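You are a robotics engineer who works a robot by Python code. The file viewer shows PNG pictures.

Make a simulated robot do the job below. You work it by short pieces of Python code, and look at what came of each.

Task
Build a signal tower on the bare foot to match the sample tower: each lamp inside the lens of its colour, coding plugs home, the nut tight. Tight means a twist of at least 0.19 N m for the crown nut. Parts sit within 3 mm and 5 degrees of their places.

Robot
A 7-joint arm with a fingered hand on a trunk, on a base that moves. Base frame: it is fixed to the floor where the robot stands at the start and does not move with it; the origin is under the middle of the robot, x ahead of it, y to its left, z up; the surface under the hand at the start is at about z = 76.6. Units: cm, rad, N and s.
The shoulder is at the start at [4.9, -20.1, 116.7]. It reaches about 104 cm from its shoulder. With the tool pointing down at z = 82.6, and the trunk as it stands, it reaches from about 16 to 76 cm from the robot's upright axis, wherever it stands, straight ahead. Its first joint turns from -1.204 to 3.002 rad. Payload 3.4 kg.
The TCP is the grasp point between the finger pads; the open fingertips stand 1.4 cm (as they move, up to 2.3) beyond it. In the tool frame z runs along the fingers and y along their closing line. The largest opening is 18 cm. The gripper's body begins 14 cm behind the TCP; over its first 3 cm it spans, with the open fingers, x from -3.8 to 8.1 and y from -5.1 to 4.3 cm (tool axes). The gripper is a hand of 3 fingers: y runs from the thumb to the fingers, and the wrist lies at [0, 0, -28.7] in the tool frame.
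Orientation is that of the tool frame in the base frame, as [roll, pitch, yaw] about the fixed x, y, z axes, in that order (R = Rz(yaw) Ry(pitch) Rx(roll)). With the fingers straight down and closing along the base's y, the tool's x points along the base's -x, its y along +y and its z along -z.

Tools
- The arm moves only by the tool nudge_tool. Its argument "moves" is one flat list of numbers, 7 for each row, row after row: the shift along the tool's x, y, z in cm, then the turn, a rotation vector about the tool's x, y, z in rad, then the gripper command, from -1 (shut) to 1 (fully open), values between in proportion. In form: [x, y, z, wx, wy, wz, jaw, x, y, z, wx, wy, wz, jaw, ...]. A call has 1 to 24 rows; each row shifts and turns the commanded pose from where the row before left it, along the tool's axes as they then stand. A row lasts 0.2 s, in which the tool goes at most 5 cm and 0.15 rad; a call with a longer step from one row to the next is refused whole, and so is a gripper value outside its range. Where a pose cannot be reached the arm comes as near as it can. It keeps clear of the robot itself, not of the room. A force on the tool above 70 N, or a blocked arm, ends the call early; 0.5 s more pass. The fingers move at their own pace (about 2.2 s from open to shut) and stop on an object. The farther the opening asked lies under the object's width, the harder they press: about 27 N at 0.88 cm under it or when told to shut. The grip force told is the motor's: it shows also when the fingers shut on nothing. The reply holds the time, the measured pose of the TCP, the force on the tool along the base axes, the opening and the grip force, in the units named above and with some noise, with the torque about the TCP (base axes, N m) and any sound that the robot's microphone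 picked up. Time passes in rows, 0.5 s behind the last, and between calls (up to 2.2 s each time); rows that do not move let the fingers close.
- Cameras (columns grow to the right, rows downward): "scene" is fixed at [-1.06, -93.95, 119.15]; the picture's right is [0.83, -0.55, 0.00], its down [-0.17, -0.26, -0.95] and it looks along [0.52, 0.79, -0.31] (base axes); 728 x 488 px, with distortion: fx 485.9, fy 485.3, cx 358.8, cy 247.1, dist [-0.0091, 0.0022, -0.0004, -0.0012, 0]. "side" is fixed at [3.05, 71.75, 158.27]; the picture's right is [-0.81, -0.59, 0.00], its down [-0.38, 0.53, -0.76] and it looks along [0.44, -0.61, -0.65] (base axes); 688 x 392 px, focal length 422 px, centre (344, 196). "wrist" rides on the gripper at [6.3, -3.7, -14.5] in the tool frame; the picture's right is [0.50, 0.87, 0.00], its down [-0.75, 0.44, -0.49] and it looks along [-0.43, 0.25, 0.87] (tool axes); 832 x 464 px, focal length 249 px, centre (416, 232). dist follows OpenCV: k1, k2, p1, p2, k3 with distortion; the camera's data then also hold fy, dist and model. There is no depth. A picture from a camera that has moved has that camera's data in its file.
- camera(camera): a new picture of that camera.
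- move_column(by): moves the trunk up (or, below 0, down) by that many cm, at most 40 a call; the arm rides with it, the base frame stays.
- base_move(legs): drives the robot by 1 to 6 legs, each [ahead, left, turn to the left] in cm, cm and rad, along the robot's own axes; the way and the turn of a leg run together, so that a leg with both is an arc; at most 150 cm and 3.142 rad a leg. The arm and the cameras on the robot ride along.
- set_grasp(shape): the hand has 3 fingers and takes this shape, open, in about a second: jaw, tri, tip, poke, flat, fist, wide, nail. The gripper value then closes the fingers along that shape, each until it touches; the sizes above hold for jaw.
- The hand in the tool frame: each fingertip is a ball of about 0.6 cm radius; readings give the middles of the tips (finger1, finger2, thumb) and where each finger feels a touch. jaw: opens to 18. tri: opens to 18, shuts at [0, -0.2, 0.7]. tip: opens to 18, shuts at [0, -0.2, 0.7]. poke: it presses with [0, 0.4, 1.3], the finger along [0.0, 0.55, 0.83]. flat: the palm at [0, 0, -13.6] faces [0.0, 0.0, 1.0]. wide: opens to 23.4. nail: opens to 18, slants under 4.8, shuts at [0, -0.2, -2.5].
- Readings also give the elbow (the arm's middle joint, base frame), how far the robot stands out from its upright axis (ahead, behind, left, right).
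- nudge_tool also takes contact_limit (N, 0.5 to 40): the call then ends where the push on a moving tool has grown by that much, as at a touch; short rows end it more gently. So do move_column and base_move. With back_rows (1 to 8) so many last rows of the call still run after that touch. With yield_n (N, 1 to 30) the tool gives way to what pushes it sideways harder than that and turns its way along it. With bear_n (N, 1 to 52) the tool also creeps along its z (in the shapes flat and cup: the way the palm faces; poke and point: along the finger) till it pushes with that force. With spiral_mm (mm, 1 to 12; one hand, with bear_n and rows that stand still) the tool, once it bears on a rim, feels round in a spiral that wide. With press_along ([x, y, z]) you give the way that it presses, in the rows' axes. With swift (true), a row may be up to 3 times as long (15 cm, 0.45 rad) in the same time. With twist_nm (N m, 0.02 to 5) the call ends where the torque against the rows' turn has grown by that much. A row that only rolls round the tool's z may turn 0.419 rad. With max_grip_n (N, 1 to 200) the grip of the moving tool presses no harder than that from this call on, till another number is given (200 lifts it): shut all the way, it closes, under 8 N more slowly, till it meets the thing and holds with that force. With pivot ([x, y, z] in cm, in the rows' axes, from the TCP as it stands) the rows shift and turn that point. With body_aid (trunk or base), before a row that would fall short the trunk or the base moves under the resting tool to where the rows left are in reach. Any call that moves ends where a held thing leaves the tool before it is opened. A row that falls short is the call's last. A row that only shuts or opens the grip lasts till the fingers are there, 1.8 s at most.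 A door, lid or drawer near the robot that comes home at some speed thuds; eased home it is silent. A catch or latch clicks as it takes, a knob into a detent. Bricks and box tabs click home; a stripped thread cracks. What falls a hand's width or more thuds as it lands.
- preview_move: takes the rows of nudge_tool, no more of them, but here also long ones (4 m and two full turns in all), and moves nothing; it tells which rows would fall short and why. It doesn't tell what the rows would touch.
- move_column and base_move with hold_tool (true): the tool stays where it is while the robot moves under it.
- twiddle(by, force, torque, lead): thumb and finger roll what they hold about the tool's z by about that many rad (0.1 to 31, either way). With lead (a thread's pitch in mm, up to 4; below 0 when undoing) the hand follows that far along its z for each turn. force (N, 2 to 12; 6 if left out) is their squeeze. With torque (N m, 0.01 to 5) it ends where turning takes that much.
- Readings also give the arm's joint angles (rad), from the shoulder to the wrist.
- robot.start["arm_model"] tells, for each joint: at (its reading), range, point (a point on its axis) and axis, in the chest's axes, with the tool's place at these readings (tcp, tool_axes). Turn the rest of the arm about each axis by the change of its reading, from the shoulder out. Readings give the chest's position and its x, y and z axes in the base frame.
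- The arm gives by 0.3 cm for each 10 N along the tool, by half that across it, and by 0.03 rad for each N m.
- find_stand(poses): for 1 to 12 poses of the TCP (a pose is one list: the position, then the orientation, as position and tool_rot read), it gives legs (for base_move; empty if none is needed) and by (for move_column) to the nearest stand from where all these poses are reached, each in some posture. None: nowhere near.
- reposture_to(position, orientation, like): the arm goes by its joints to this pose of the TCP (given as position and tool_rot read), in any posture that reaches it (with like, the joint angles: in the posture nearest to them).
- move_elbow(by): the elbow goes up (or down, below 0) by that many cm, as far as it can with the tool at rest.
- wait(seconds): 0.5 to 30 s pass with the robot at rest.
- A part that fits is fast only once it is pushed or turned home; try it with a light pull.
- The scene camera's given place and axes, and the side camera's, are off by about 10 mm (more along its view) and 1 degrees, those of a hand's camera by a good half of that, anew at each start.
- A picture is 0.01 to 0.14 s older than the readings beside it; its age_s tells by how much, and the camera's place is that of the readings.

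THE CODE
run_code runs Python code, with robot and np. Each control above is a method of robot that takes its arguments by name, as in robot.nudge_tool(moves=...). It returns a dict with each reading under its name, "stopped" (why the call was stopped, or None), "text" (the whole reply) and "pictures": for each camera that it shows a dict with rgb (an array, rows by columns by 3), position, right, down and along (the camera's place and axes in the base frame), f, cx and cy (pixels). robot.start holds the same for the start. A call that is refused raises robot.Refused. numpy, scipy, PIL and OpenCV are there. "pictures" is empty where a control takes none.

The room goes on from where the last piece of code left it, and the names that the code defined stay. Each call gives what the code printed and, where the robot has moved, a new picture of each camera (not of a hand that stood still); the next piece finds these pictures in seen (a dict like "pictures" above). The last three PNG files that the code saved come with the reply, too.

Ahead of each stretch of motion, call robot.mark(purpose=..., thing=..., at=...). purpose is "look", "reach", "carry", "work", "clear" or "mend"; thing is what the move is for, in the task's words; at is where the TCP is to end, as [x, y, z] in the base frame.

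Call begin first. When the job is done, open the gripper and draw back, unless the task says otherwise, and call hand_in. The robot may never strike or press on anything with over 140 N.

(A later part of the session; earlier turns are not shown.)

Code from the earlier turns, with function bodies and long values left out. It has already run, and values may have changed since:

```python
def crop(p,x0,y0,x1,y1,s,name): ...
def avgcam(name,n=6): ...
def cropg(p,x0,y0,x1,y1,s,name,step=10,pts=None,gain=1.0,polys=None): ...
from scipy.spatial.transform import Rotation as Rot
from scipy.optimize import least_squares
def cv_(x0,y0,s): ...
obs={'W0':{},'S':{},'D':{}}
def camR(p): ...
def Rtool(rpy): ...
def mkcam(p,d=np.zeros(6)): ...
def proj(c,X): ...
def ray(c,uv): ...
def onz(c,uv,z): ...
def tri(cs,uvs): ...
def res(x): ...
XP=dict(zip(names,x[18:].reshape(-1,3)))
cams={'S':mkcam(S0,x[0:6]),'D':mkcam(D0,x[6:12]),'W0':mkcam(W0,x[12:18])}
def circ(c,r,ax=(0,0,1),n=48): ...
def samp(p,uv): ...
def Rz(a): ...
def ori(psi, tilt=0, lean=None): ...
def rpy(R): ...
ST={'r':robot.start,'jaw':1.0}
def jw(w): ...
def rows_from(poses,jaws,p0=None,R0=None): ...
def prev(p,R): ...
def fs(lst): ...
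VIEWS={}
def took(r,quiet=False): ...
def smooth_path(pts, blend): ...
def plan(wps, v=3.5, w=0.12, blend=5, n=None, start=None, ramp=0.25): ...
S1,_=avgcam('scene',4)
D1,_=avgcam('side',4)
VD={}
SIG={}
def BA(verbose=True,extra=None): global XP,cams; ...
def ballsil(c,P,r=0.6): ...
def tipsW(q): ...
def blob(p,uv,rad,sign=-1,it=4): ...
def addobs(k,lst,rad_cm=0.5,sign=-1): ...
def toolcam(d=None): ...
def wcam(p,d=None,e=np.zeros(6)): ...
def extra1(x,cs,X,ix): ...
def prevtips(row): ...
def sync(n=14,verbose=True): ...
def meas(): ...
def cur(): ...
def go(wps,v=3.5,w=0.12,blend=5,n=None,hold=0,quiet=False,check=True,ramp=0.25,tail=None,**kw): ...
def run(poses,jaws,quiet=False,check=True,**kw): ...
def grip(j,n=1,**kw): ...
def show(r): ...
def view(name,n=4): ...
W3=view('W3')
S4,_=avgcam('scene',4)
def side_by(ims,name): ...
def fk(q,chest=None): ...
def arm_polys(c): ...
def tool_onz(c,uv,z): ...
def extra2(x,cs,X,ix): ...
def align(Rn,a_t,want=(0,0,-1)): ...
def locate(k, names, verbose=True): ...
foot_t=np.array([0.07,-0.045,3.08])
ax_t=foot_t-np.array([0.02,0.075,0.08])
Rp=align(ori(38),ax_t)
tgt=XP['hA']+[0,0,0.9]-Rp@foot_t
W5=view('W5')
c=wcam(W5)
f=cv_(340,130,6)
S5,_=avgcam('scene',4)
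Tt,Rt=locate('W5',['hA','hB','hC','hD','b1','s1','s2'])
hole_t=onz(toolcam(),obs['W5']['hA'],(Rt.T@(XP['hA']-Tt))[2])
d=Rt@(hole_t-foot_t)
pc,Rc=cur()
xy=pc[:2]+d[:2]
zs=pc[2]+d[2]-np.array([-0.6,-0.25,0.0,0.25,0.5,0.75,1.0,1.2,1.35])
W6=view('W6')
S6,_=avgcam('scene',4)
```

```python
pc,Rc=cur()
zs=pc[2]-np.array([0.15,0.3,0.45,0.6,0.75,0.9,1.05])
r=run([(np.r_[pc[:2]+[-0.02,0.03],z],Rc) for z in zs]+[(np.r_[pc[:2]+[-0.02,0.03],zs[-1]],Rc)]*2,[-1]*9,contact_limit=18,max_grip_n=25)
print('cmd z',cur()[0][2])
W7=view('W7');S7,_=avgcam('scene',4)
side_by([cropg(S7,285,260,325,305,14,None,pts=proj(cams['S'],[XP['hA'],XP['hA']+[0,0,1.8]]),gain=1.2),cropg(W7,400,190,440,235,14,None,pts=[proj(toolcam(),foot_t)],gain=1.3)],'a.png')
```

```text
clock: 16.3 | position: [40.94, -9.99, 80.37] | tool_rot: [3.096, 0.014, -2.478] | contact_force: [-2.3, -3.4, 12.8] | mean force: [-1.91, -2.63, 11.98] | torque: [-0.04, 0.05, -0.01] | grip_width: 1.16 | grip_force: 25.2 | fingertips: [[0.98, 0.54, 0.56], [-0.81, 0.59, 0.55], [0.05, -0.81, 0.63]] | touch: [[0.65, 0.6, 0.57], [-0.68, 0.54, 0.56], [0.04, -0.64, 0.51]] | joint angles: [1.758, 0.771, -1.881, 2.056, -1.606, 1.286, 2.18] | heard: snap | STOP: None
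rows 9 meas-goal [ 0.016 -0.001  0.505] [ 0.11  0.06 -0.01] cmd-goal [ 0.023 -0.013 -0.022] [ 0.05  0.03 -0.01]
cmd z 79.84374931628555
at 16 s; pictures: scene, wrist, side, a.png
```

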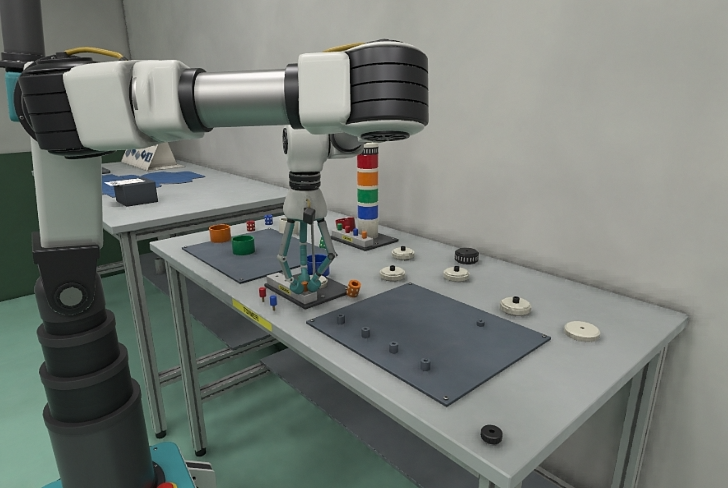

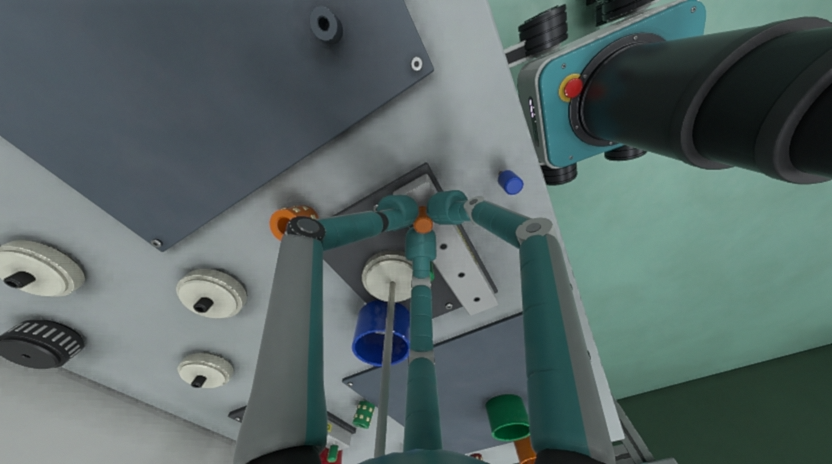

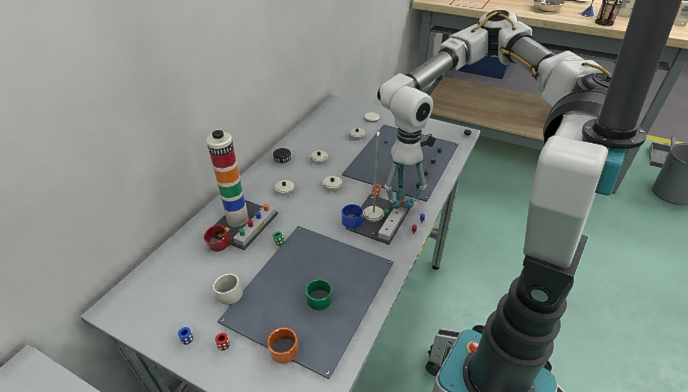

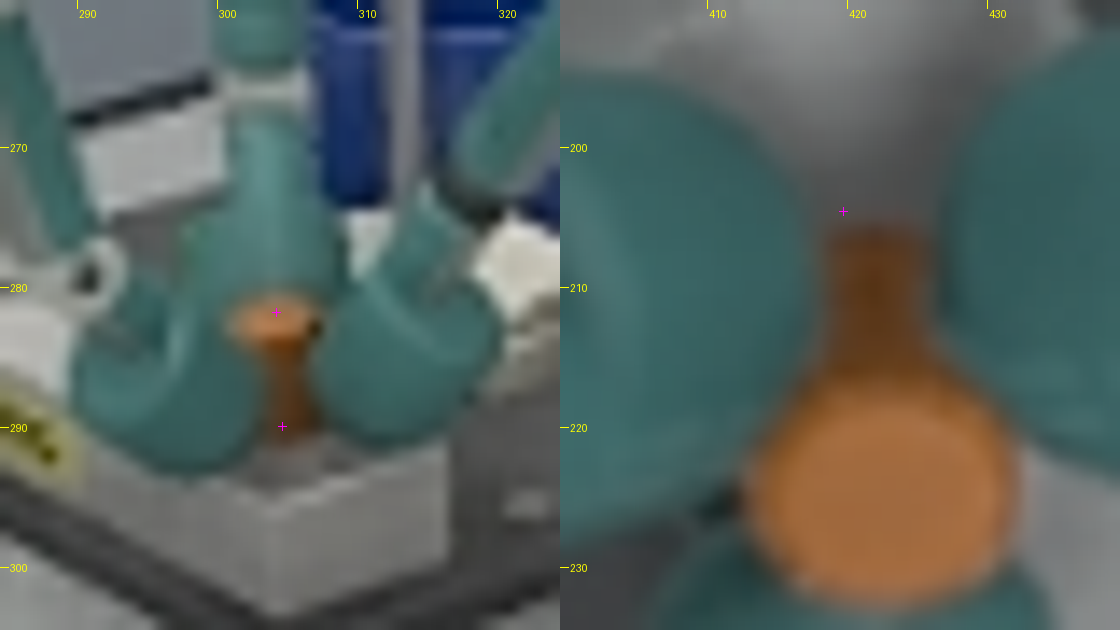

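```python
addobs('W7',['hC','hD','b1'],rad_cm=0.55);addobs('W6',['hC','hD','b1'],rad_cm=0.55)
BA(verbose=['pO','hA','hB','hC','hD','rodtop','pG','pB','pR','R_nl'],extra=extra2)
def tipsN(T,R,rad,z=0.68): return T+np.array([[rad*0.866,rad*0.5,z],[-rad*0.866,rad*0.5,z],[0,-rad,z]])@R.T
def tru(k): 
    T,R=VIEWS[k]['tcp'];e=VD[k];return T+e[:3],Rot.from_rotvec(e[3:]).as_matrix()@R
c=cams['S']
a=cropg(S4,412,280,458,320,14,None,polys=[ballsil(c,P) for P in tipsN(*tru('W4'),1.2)],gain=1.2)
b=cropg(S7,282,260,328,300,14,None,polys=[ballsil(c,P) for P in tipsN(*tru('W7'),1.15)],gain=1.2)
side_by([a,b],'a.png')
print([proj(c,P) for P in tipsN(*tru('W4'),1.2)],tru('W7')[0])
f=cv_(340,130,6)
for uv in [f(745,1001),f(897,938)]: print('block corner',onz(cams['W5'],uv,XP['hA'][2]))
u=(XP['hD']-XP['hA']);u/=np.linalg.norm(u);nrm=np.array([u[1],-u[0],0])
print(u,nrm,[(onz(cams['W5'],uv,XP['hA'][2])-XP['hD'])@np.c_[u,nrm] for uv in [f(745,1001),f(897,938)]],(XP['pG']-XP['hD'])@np.c_[u,nrm],(XP['rodbase']-XP['hD'])@np.c_[u,nrm])
cropg(W3,580,280,700,400,9,'b.png',polys=[proj(cams['W3'],circ(XP['pG']-[0,0,h],0.7)) for h in (0,1.8)],pts=[proj(cams['W3'],XP['pG']-[0,0,3])],gain=1.3)
```

```text
hC [460.7 275.1] [ 0.28 -0.53]; hD [476.2 299.6] [ 0.19 -0.55]; b1 [320.8  21.7] [2.36 1.43]; 
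hC [457.6 270.1] [1.67 0.18]; hD [472.9 294.3] [1.53 0.25]; b1 [322.1  25. ] [3.52 0.52]; 
rms 0.604014878338054
[[ 0.442 -0.018  1.554 -0.004 -0.01   0.008]
 [-0.125  0.221 -0.437  0.003  0.01   0.014]
 [-0.147 -0.111 -1.348  0.004 -0.007 -0.   ]]
sdW [0.029 0.045 0.078 0.001 0.001 0.001]
W0 [ 0.008 -0.007  0.02 ] [ 0.099 -0.284 -0.846]
W1 [-0.143 -0.117 -0.003] [ 0.208  0.686 -0.048]
W2 [-0.006  0.029  0.016] [0.152 0.148 0.812]
W3 [ 0.003  0.02  -0.032] [-0.229 -0.281 -0.031]
W4 [ 0.01   0.02  -0.067] [-0.301 -0.268  0.002]
W5 [-0.006  0.007  0.051] [-0.016  0.026 -0.006]
W7 [-0.009 -0.005  0.046] [ 0.043  0.021 -0.012]
W6 [ 0.092 -0.026 -0.055] [-0.172 -0.064  0.106]
R_nl [ 37.44  -18.852  76.693] [0.065 0.08  0.091] [('D', [-0.8, 0.5])]
hA [40.738 -9.88  78.773] [0.032 0.046 0.081] []
hB [40.261 -6.321 78.774] [0.034 0.048 0.081] []
hC [39.778 -2.753 78.774] [0.035 0.049 0.081] []
hD [39.294  0.811 78.772] [0.037 0.052 0.081] []
pB [33.874 -9.47  78.944] [0.042 0.057 0.089] []
pG [42.561 -4.596 79.727] [0.048 0.076 0.091] []
pO [ 58.334 -29.665  79.684] [0.032 0.039 0.085] []
pR [33.725 -4.399 78.914] [0.049 0.07  0.09 ] []
rodtop [ 46.17   -3.647 104.428] [0.052 0.071 0.142] [('D', [-0.2, -1.2])]
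[array([429.938, 303.264]), array([431.96 , 298.857]), array([440.314, 302.235])] [40.931 -9.995 80.416]
block corner [40.45   2.739 78.773]
block corner [37.52   2.332 78.773]
[-0.134  0.991 -0.   ] [0.991 0.134 0.   ] [array([1.756, 1.404]), array([ 1.745, -1.554])] [-5.795  2.514] [-5.343  6.224]
at 16 s; pictures: a.png, b.png
```

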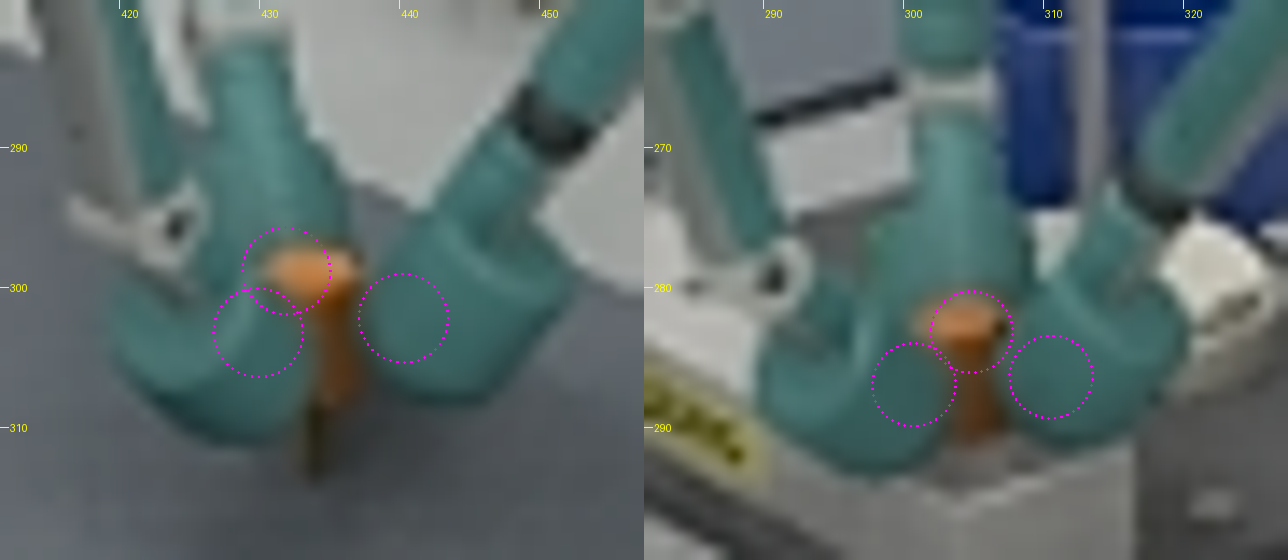

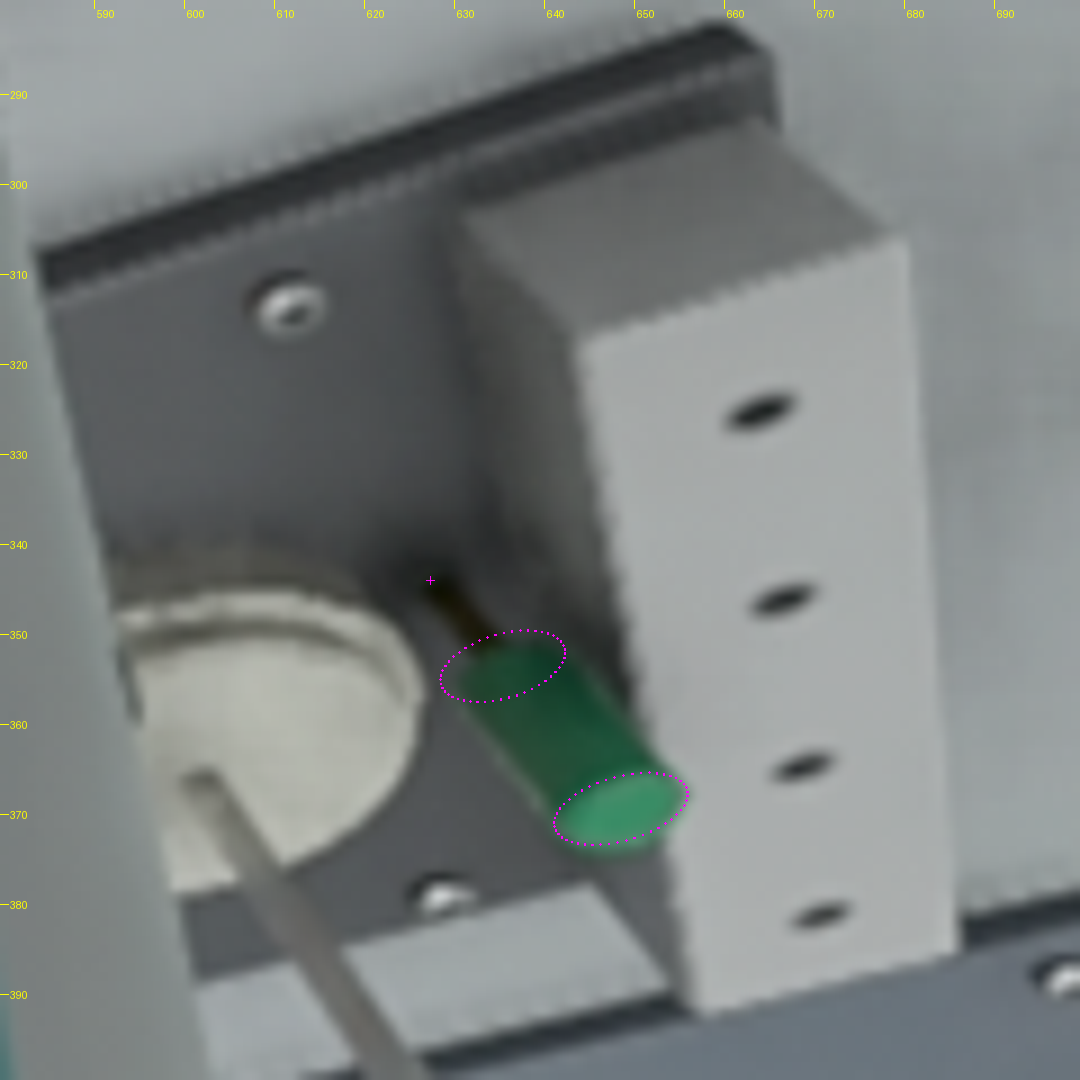

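```python
pc,Rc=cur()
robot.mark(purpose='clear',thing='orange coding plug',at=[float(pc[0]),float(pc[1]),84.0])
p=pc+[0,0,0.17]
r=run([(p,Rc)]*4,[jw(2.2)]*4,check=False)
S8,_=avgcam('scene',4);W8=view('W8')
side_by([cropg(S8,282,260,328,300,14,None,pts=proj(cams['S'],[XP['hA'],XP['hA']+[0,0,1.8]]),gain=1.2),cropg(W8,400,190,440,235,12.4,None,gain=1.3)],'a.png')
```

```text
clock: 17.4 | position: [41.06, -9.99, 80.17] | tool_rot: [3.096, 0.014, -2.478] | contact_force: [0.4, 0.0, 1.2] | mean force: [-0.28, -0.26, 3.36] | torque: [-0.03, 0.02, 0.01] | grip_width: 2.07 | grip_force: 0.0 | fingertips: [[1.42, 0.85, 0.61], [-1.19, 0.77, 0.61], [0.08, -1.28, 0.62]] | touch: [[1.47, 0.49, 1.51], -, [0.35, -1.4, 1.3]] | joint angles: [1.756, 0.773, -1.883, 2.058, -1.611, 1.285, 2.183] | STOP: None
rows 4 meas-goal [0.113 0.012 0.156] [0.06 0.04 0.  ] cmd-goal [ 0.004  0.003 -0.029] [ 0.04 -0.   -0.01]
at 17 s; pictures: scene, wrist, side, a.png
```

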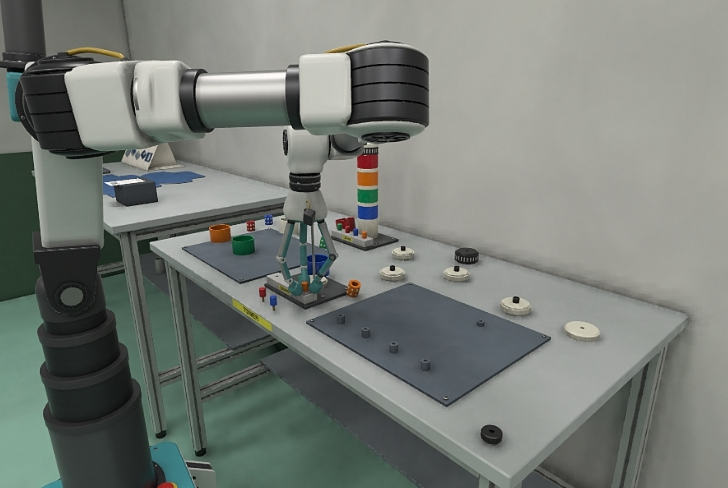

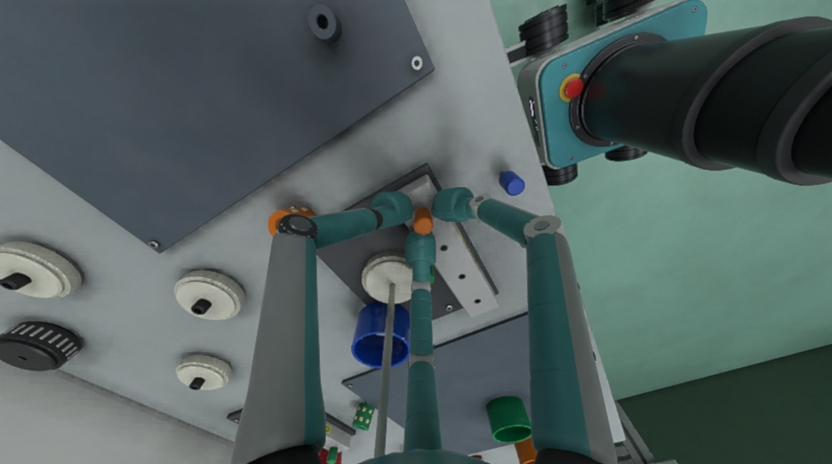

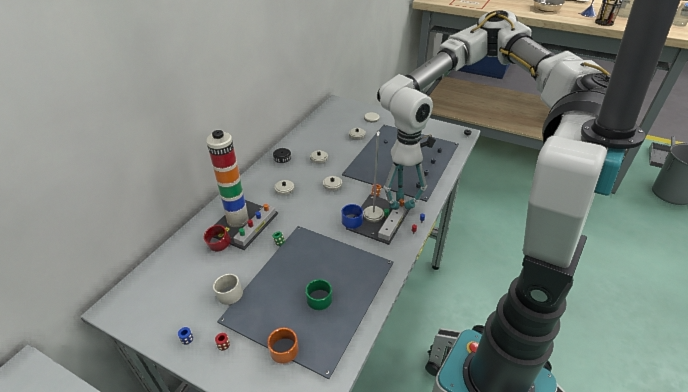

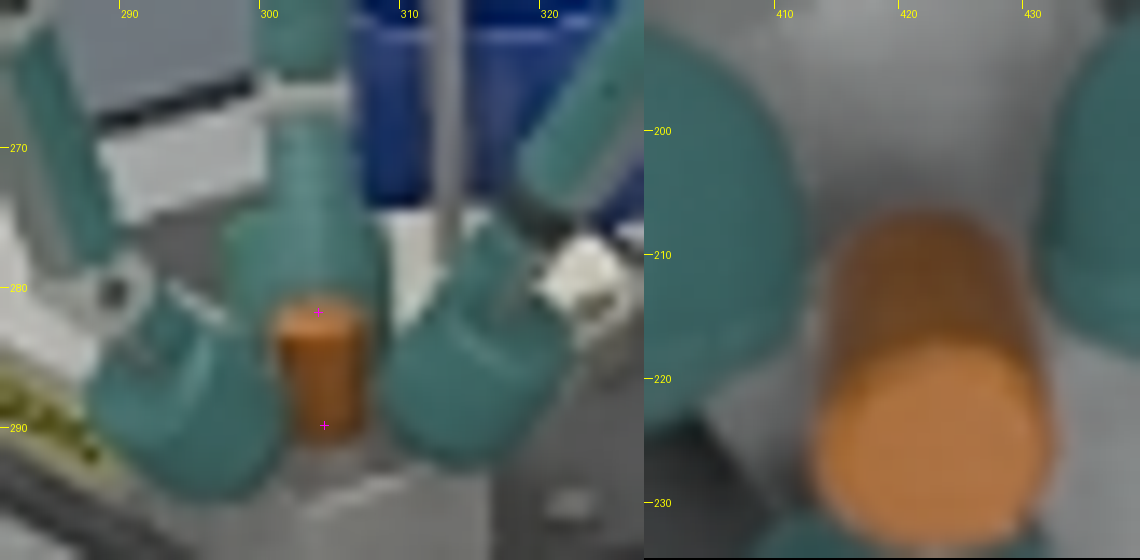

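```python
def in_plane(c,uv,T,R,ang):
    # intersect a pixel ray with the plane of the finger that points along tool angle ang; returns (radius, z)
    e=R@np.array([np.cos(np.radians(ang)),np.sin(np.radians(ang)),0]);n=np.cross(R[:,2],e);d=ray(c,uv)
    P=c['C']+d*((T-c['C'])@n)/(d@n);return np.array([(P-T)@e,(P-T)@R[:,2]])
f=cv_(395,80,6.5);T,R=tru('W1')
for nm,uv in dict(root=(412,528),knuckle=(518,781),dj=(425,937),palmL=(133,480),palmR=(455,480),flange=(415,260),wristR=(440,135)).items(): print(nm,in_plane(cams['S'],f(*uv),T,R,-90))
f=cv_(280,0,8);T,R=tru('W0')
for nm,uv in dict(knuckle=(260,251),dj=(195,492),tipbot=(170,706),outer=(113,630),inner=(217,630),top=(150,575)).items(): print('open',nm,in_plane(cams['S'],f(*uv),T,R,30))
f=cv_(412,280,14);T,R=tru('W4')
for nm,uv in dict(dj=(549,123),inner=(358,322),bot=(450,406),outertop=(573,285),outer=(530,355)).items(): print('shut',nm,in_plane(cams['S'],f(*uv),T,R,-90))
```

```text
root [  3.337 -13.802]
knuckle [ 6.538 -7.142]
dj [ 4.311 -2.59 ]
palmL [ -4.258 -14.796]
palmR [  4.391 -15.106]
flange [  3.038 -20.718]
wristR [  3.504 -23.831]
open knuckle [ 7.523 -7.864]
open dj [ 9.129 -3.007]
open tipbot [9.877 1.452]
open outer [11.058 -0.158]
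open inner [ 8.769 -0.141]
open top [10.19  -1.299]
shut dj [ 3.018 -2.455]
shut inner [0.584 0.822]
shut bot [1.892 1.901]
shut outertop [ 3.458 -0.131]
shut outer [2.936 0.984]
at 17 s; pictures: none, as the robot has not moved
```

```python
FANG=np.radians([30,150,-90])
def finger2d(r):
    root=np.array([3.34,-13.8]);tip=np.array([r,0.7]);L1,L2=7.35,8.75
    d=tip-root;D=np.linalg.norm(d);a=np.arccos(np.clip((L1**2+D**2-L2**2)/(2*L1*D),-1,1));b=np.arctan2(d[0],d[1])+a
    kn=root+L1*np.array([np.sin(b),np.cos(b)]);e=(tip-kn)/np.linalg.norm(tip-kn);o=np.array([e[1],-e[0]])
    return root,kn,tip,e,o
def hand_spheres(r):
    # (centre in the tool frame, radius, tag)
    root,kn,tip,e,o=finger2d(r);S=[]
    for i,a in enumerate(FANG):
        er=np.array([np.cos(a),np.sin(a),0]);el=np.array([-np.sin(a),np.cos(a),0]);ez=np.array([0,0,1.])
        P=lambda q,l=0:q[0]*er+q[1]*ez+l*el
        for t in np.linspace(0,1,12): S.append((P(root+(kn-root)*t),0.8,10+i))
        for t in np.linspace(0,1,14)[:-1]: S.append((P(kn+(tip-kn)*t),0.68,10+i))
        sc=tip+0.78*o-0.28*e
        for l in (-0.2,0.2):
            for t in np.linspace(0,1,4): S.append((P(tip+(sc-tip)*t,l*t),0.6+0.3*t,i))
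            for t in (0.4,0.8,1.2,1.5): S.append((P(sc-t*e,l),0.9,i))
    for z,R_ in [(-14.4,4.3),(-15.2,4.4),(-16.2,4.25),(-17.5,3.9),(-19,3.4),(-20.5,3.1),(-22,3.1),(-23.5,3.6),(-25,3.7),(-27,3.8),(-29,3.8),(-31,3.5)]:
        for a in np.linspace(0,2*np.pi,28,endpoint=False): S.append((np.array([(R_-0.8)*np.cos(a),(R_-0.8)*np.sin(a),z]),0.8,20))
        S.append((np.array([0,0,z]),0.8,20))
        for a in np.linspace(0,2*np.pi,10,endpoint=False): S.append((np.array([1.8*np.cos(a),1.8*np.sin(a),z]),0.8,20))
    for q,R_ in [((6.6,-3.9,-15.6),1.7),((7.0,-4.1,-17),1.7),((4.8,-2.8,-16.5),1.0)]: S.append((np.array(q),R_,21))
    return np.array([s[0] for s in S]),np.array([s[1] for s in S]),np.array([s[2] for s in S])
def d_cyl(P,c,R,z0,z1):
    dr=np.hypot(P[:,0]-c[0],P[:,1]-c[1])-R;dz=np.maximum(P[:,2]-z1,z0-P[:,2])
    return np.hypot(np.maximum(dr,0),np.maximum(dz,0))+np.minimum(np.maximum(dr,dz),0)
def d_block(P):
    q=P-XP['hD'];a=np.abs(q@u+5.38)-7.14;b=np.abs(q@nrm+0.05)-1.5;z=q[:,2]
    D=np.c_[a,b,z];return np.linalg.norm(np.maximum(D,0),axis=1)+np.minimum(D.max(1),0)
ROD=XP['rodtop'].copy()
HS={r:hand_spheres(r) for r in (1.15,1.55)}
def green_eval(psi,tilt,lean):
    R=ori(psi,tilt,lean);out=None
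    c0=np.r_[XP['pG'][:2],XP['pG'][2]]-R@[0,0,0.7]
    def clear(dz):
        m=9
        for r,(C,Rr,tag) in HS.items():
            k=tag<10;P=c0+[0,0,dz]+C[k]@R.T
            m=min(m,(np.minimum(d_block(P),np.minimum(d_cyl(P,ROD,2.8,70,77.6),d_cyl(P,ROD,2.45,70,78.0)))-Rr[k]).min())
        return m
    lo,hi=-1.5,1.0
    for _ in range(9):
        mid=(lo+hi)/2
        if clear(mid)>0: hi=mid
        else: lo=mid
    C,Rr,tag=HS[1.55];P=c0+[0,0,hi]+C@R.T;rod=(d_cyl(P,ROD,0.3,70,ROD[2])-Rr).min()
    h=(c0+[0,0,hi]+np.array([[1.15*np.cos(a),1.15*np.sin(a),0.7] for a in FANG])@R.T)[:,2]-XP['pG'][2]
    return h,rod,hi
out=[]
for psi in range(-30,100,10):
    for tilt in (8,12,16,20,25,30,35):
        for lean in range(60,330,15):
            h,rod,hi=green_eval(psi,tilt,lean)
            if rod>0.45: out.append((h.max(),psi,tilt,lean,h.round(2),round(rod,2)))
out.sort(key=lambda t:t[0])
for tl in (8,12,16,20,25,30,35):
    for o in [o for o in out if o[2]==tl][:3]: print(o)
```

```text
(np.float64(0.35869708892336405), 30, 8, 255, array([0.16, 0.36, 0.09]), np.float64(0.59))
(np.float64(0.35869708892336405), 60, 8, 135, array([0.16, 0.09, 0.36]), np.float64(0.54))
(np.float64(0.3861331861616435), 20, 8, 240, array([0.17, 0.39, 0.13]), np.float64(0.73))
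(np.float64(0.4385462313820483), 40, 12, 270, array([0.17, 0.44, 0.03]), np.float64(0.92))
(np.float64(0.4385462313820483), 50, 12, 120, array([0.17, 0.03, 0.44]), np.float64(0.95))
(np.float64(0.48388105001055237), 30, 12, 255, array([0.19, 0.48, 0.08]), np.float64(0.95))
(np.float64(0.4913856867714088), 40, 16, 105, array([ 0.18, -0.06,  0.49]), np.float64(0.87))
(np.float64(0.4913856867714088), 50, 16, 285, array([ 0.18,  0.49, -0.06]), np.float64(0.88))
(np.float64(0.5507962351653077), 40, 16, 270, array([0.2 , 0.55, 0.01]), np.float64(0.93))
(np.float64(0.5801046596023696), 40, 20, 105, array([ 0.19, -0.1 ,  0.58]), np.float64(0.67))
(np.float64(0.5801046596023696), 50, 20, 285, array([ 0.19,  0.58, -0.1 ]), np.float64(0.67))
(np.float64(0.6615950630697682), 20, 20, 90, array([ 0.22, -0.01,  0.66]), np.float64(0.8))
(np.float64(0.6885224297934087), 40, 25, 105, array([ 0.21, -0.15,  0.69]), np.float64(0.46))
(np.float64(0.6885224297934087), 50, 25, 285, array([ 0.21,  0.69, -0.15]), np.float64(0.46))
(np.float64(0.792638451262178), 20, 25, 90, array([ 0.25, -0.04,  0.79]), np.float64(0.78))
(np.float64(0.7650390625000085), 30, 30, 60, array([ 0.77, -0.1 ,  0.77]), np.float64(0.5))
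(np.float64(0.9153232569519076), 20, 30, 90, array([ 0.28, -0.07,  0.92]), np.float64(0.76))
(np.float64(0.9153232569519076), 40, 30, 270, array([ 0.28,  0.92, -0.07]), np.float64(0.5))
(np.float64(0.8946873093345431), 20, 35, 255, array([ 0.24,  0.89, -0.24]), np.float64(0.57))
(np.float64(0.9239841843345431), 70, 35, 135, array([ 0.27, -0.21,  0.92]), np.float64(0.56))
(np.float64(0.9733611384018559), 30, 35, 60, array([ 0.97, -0.02,  0.97]), np.float64(0.61))
at 17 s; pictures: none, as the robot has not moved
```

```python
D8,_=avgcam('side',4)
addobs('W8',['hC','hD','b1'],rad_cm=0.55);T,R=locate('W8',['hC','hD','b1'])
def ell(T,R,a,b,z): 
    t=np.linspace(0,2*np.pi,60,endpoint=False);return T+np.c_[a*np.cos(t),b*np.sin(t),np.full(60,z)]@R.T
def hp(c,T,R): return [proj(c,ell(T,R,3.85,4.3,-15)),proj(c,ell(T,R,3.1,3.1,-21)),proj(c,ell(T,R,3.6,3.6,-24))]
side_by([cropg(S8,275,125,345,235,8,None,polys=hp(cams['S'],T,R),gain=1.2),cropg(D8,378,95,440,175,11,None,polys=hp(cams['D'],T,R),gain=1.2)],'a.png')
T1,R1=tru('W1')
side_by([cropg(S1,405,90,475,175,8,None,polys=hp(cams['S'],T1,R1),gain=1.2),cropg(D1,365,30,420,90,11,None,polys=hp(cams['D'],T1,R1),gain=1.2)],'b.png')
```

```text
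hC [462.9 276. ] [-1.33  0.15]; hD [478.4 300.6] [-1.26  0.15]; b1 [323.8  20.9] [-1.9  0.4]; 
locate W8 true-meas [-0.11   0.025  0.005] [-0.    0.    0.02] true-cmd [-0.002  0.033  0.19 ] [0.02 0.04 0.04] rms 0.34
at 17 s; pictures: a.png, b.png
```

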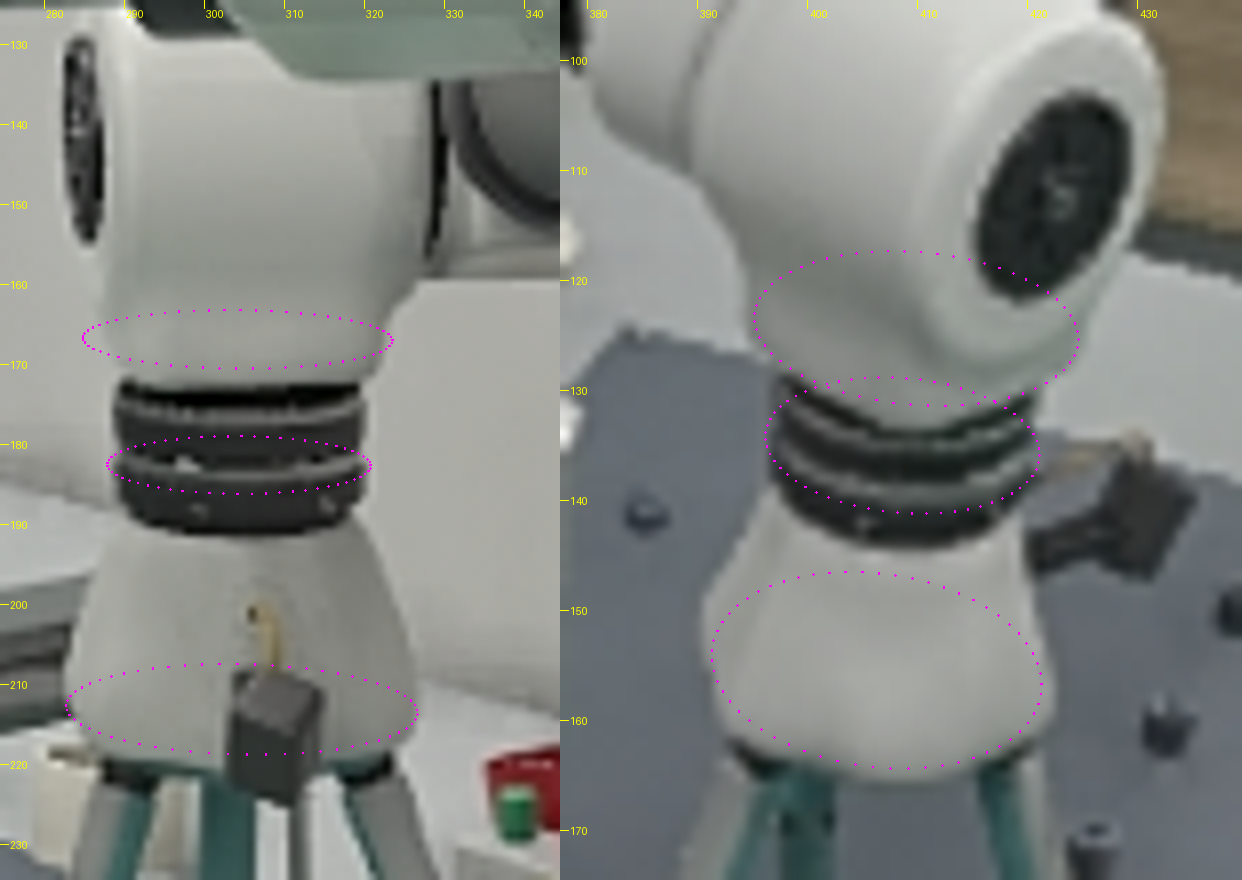

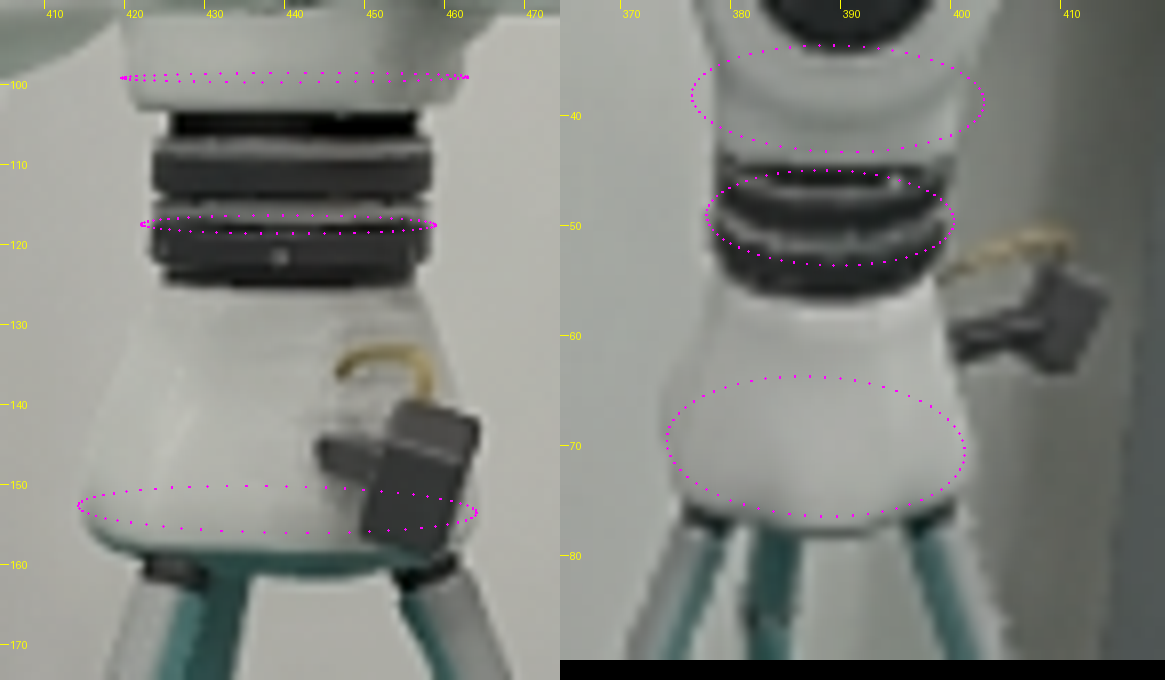

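```python
_hs=hand_spheres
def hand_spheres2(r):
    C,Rr,tag=_hs(r);k=tag!=20;C,Rr,tag=list(C[k]),list(Rr[k]),list(tag[k])
    for z,a,b,pw in [(-14.3,3.9,4.3,3),(-15.0,3.9,4.35,3),(-15.8,3.9,4.3,3),(-16.6,3.8,4.1,3),(-17.6,3.7,3.8,2.6),(-19,3.2,3.3,2.2),(-20.5,3.0,3.0,2),(-22,3.0,3.0,2),(-23.5,3.6,3.6,2),(-25,3.9,3.9,2),(-27,3.9,3.9,2),(-29,3.9,3.9,2),(-31,3.6,3.6,2)]:
        for t in np.linspace(0,2*np.pi,48,endpoint=False):
            c_,s_=np.cos(t),np.sin(t);k=((abs(c_)/(a-0.7))**pw+(abs(s_)/(b-0.7))**pw)**(-1/pw)
            C.append(np.array([k*c_,k*s_,z]));Rr.append(0.7);tag.append(20)
        if z>-15:
            for x_ in np.arange(-2.4,2.5,0.6):
                for y_ in np.arange(-2.4,2.5,0.6): C.append(np.array([x_,y_,z]));Rr.append(0.7);tag.append(20)
    return np.array(C),np.array(Rr),np.array(tag)
_HC={}
def HSP(r):
    k=round(r,1)
    if k not in _HC:_HC[k]=hand_spheres2(k)
    return _HC[k]
OBST={'rod':lambda P:d_cyl(P,ROD,0.3,70,ROD[2]),'block':d_block,
      'sample':lambda P:d_cyl(P,XP['snut'],2.8,70,105.3),'basedisc':lambda P:np.minimum(d_cyl(P,ROD,2.8,70,77.6),d_cyl(P,ROD,2.45,70,78.0)),
      'table':lambda P:P[:,2]-75.95}
def addcyl(n,c,R,z1,z0=70): 
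    c=np.array(c,float);OBST[n]=lambda P:d_cyl(P,c,R,z0,z1)
addcyl('pO',XP['hA'],0.7,80.6);addcyl('pG',XP['pG'],0.7,XP['pG'][2]);addcyl('pR',XP['pR'],0.7,XP['pR'][2]);addcyl('pB',XP['pB'],0.7,XP['pB'][2])
def clearance(poses,jaws,rad=None,skip=(),thr=3.0,start=True):
    best={};seq=([cur()] if start else [])+list(poses);js=([ST['jaw']] if start else [])+list(jaws)
    for i in range(len(seq)):
        for t in ((0.5,1.0) if i else (1.0,)):
            p=seq[i][0] if t==1 else (seq[i][0]+seq[i-1][0])/2;R=seq[i][1]
            r=rad if rad is not None else max(0.6,(js[i]+1)*4.5+0.68)
            C,Rr,tag=HSP(r);P=p+C@R.T
            for n,fn in OBST.items():
                if n in skip: continue
                d=fn(P)-Rr;k=d.argmin()
                if n not in best or d[k]<best[n][0]: best[n]=(round(float(d[k]),2),i,int(tag[k]))
    return {n:v for n,v in best.items() if v[0]<thr}
def chk(wps,rad=None,skip=(),**kw):
    poses,jaws,_=plan(wps,**kw);c=clearance(poses,jaws,rad,skip);print('clear',len(poses),c);return c
Rg=ori(18,3.3,195)
gz=XP['pG'][2]
above=np.r_[XP['pG'][:2],gz+1.6]-Rg@[0,0,0.7]
pc,Rc=cur()
wps=[(pc+[0,0,3.3],Rc,None),(above+[-0.5,-0.5,1.3],Rg,None),(above,Rg,jw(1.9))]
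chk(wps,v=1.6,blend=1.0)
print(clearance([(above-[0,0,1.45],Rg)],[jw(1.9)],start=False))
```

```text
clear 9 {'rod': (0.41, 9, 20), 'block': (-0.42, 0, 1), 'basedisc': (2.4, 9, 1), 'table': (2.18, 0, 2), 'pO': (0.32, 2, 0), 'pG': (0.93, 0, 1), 'pB': (2.6, 0, 0)}
{'rod': (0.41, 0, 20), 'block': (-0.06, 0, 0), 'basedisc': (0.95, 0, 1), 'table': (2.76, 0, 0), 'pO': (1.8, 0, 2), 'pG': (0.3, 0, 0)}
at 17 s; pictures: none, as the robot has not moved
```

```python
robot.mark(purpose='reach',thing='green coding plug',at=[float(v) for v in above-[0,0,1.45]])
r=go(wps,v=1.6,blend=1.0,hold=2)
W9=view('W9');c=wcam(W9);S9,_=avgcam('scene',4);D9,_=avgcam('side',4)
cropg(W9,350,140,520,290,7,'a.png',pts=[proj(c,XP[n]) for n in XP],polys=[proj(c,circ(XP['pG'],0.7))],gain=1.3)
side_by([cropg(S9,275,125,345,305,5,None,gain=1.2),cropg(D9,350,100,430,230,7,None,gain=1.2)],'b.png')
```

```text
clock: 19.8 | position: [42.54, -4.54, 82.08] | tool_rot: [3.141, 0.057, -2.823] | contact_force: [0.5, -0.4, 0.0] | mean force: [0.11, 0.21, -0.13] | torque: [0.0, -0.01, 0.03] | grip_width: 1.93 | grip_force: 0.0 | fingertips: [[1.5, 0.83, 0.64], [-1.55, 0.96, 0.82], [0.01, -1.72, 0.79]] | joint angles: [1.791, 0.599, -1.852, 2.021, -1.628, 1.312, 2.674] | STOP: None
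rows 11 meas-goal [0.018 0.066 0.054] [0.19 0.09 0.26] cmd-goal [-0.01   0.014  0.044] [-0.07 -0.01 -0.07]
at 20 s; pictures: scene, wrist, side, a.png, b.png
```

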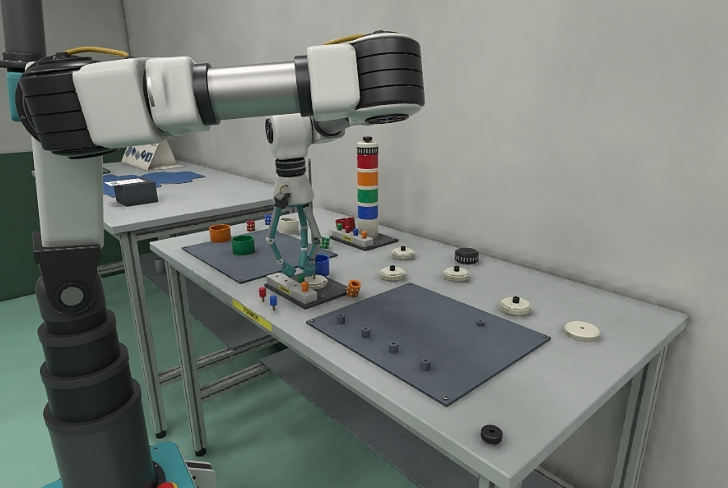

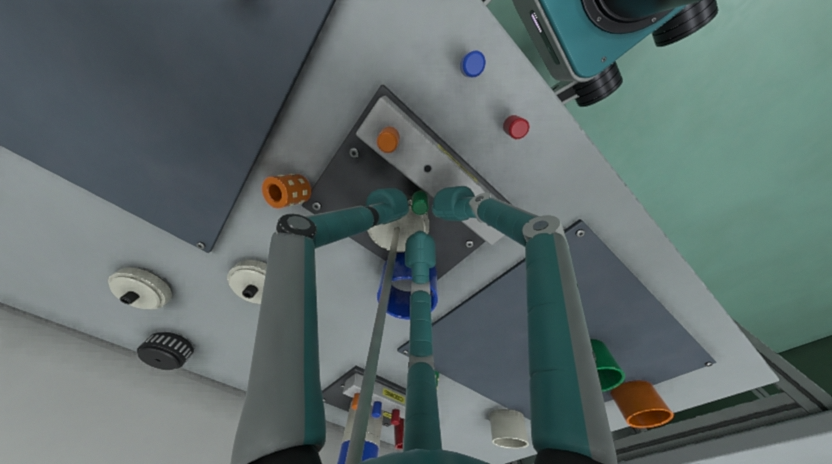

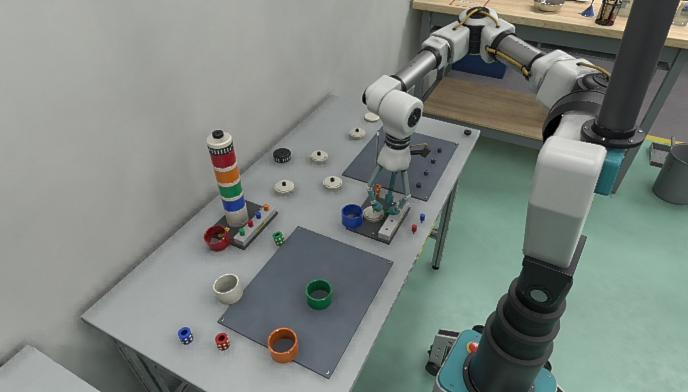

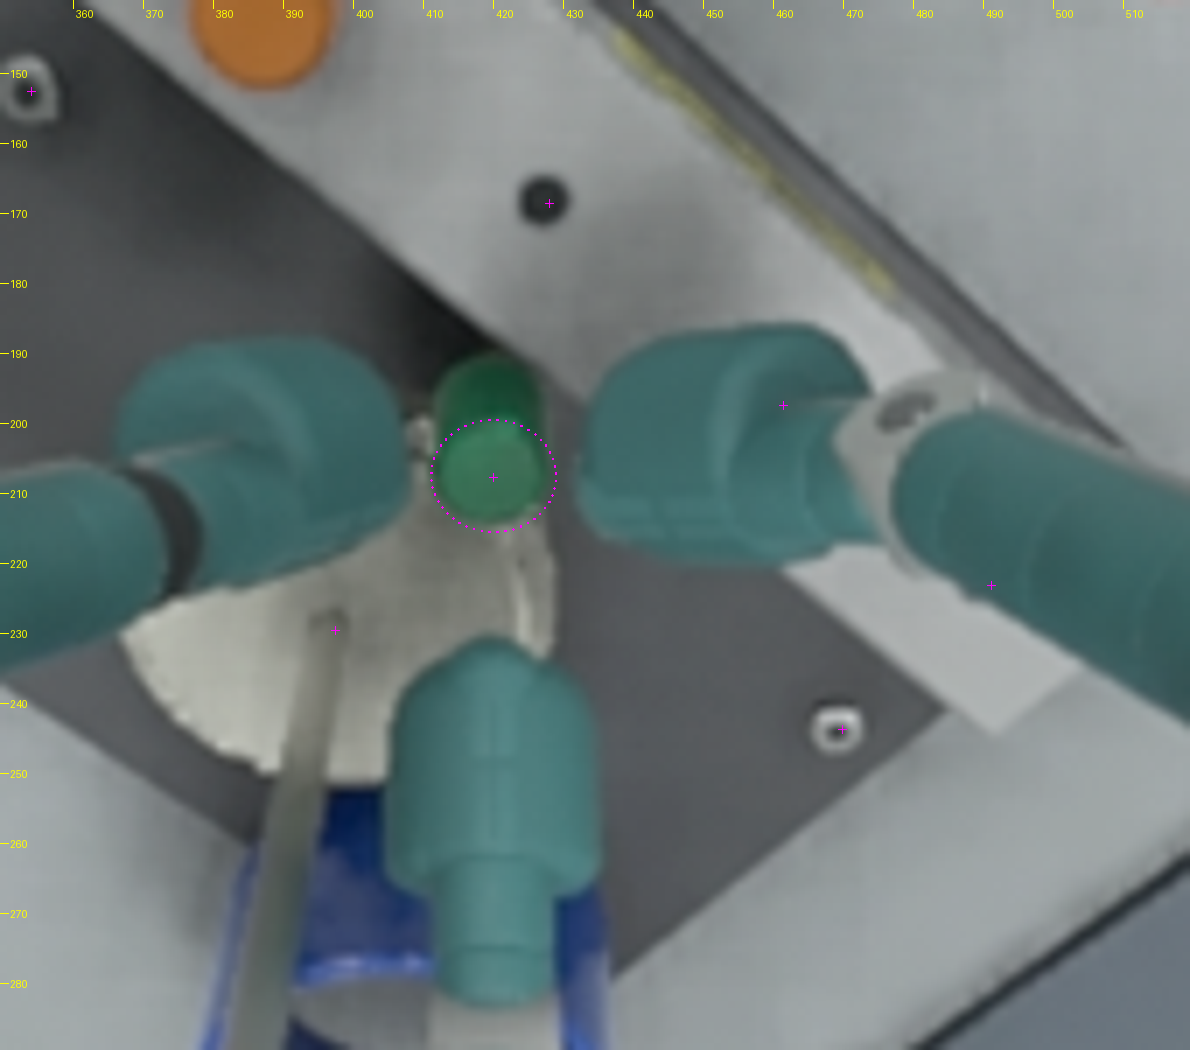

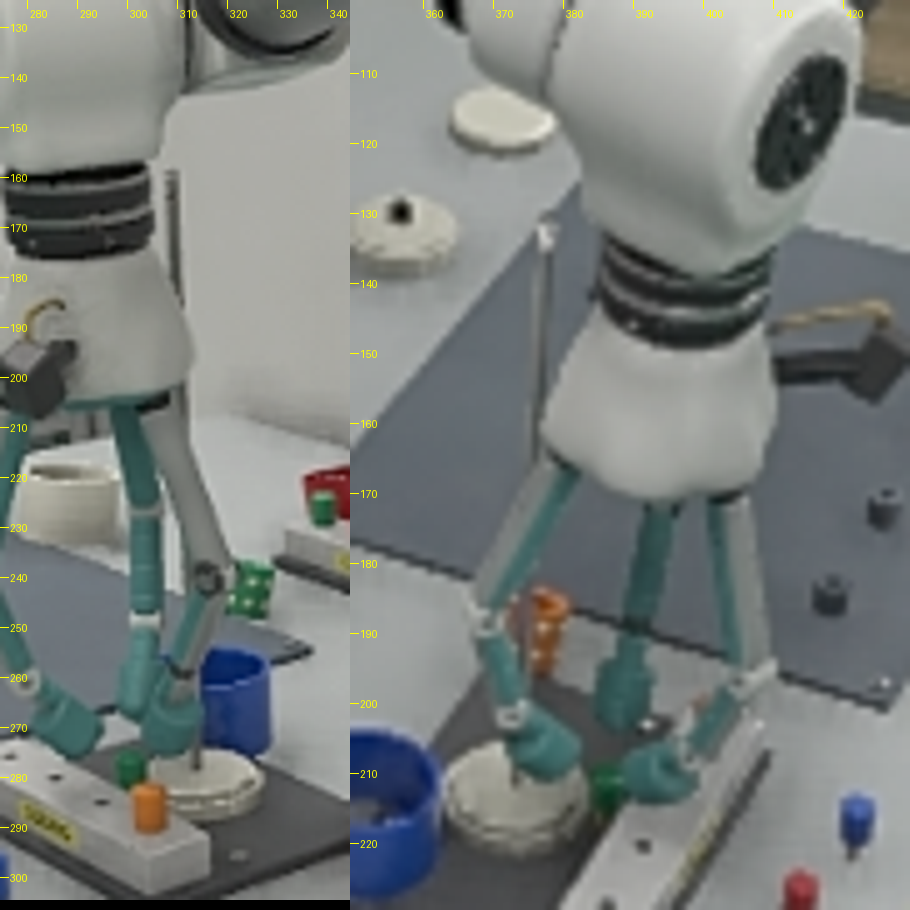

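```python
f=cv_(350,140,7)
addobs('W9',['hB'],rad_cm=0.55)
for k,v in dict(pG=(489,472),s1=(28,93),s2=(837,732),rodbase=(328,625)).items(): obs['W9'][k]=f(*v)
f=cv_(580,280,9)
for k,v in dict(pG=(622,812),rodbase=(201,779),s1=(295,312),s2=(447,903)).items(): obs['W3'][k]=f(*v)
c=wcam(W9)
side_by([cropg(W9,450,40,540,150,7,None,pts=[proj(c,XP[n]) for n in XP],polys=[proj(c,circ(XP[n],0.65)) for n in('pB','pR')],gain=1.2),cropg(W9,250,150,340,260,7,None,pts=[proj(c,XP[n]) for n in XP],gain=1.2)],'a.png')
cropg(W9,555,210,735,440,4.5,'b.png',pts=[proj(c,XP[n]) for n in XP],gain=1.2)
cropg(W9,100,220,280,380,5,'c.png',pts=[proj(c,XP[n]) for n in XP],gain=1.5)
```

```text
hB [428.  168.6] [-0.73 -0.31];
at 20 s; pictures: a.png, b.png, c.png
```

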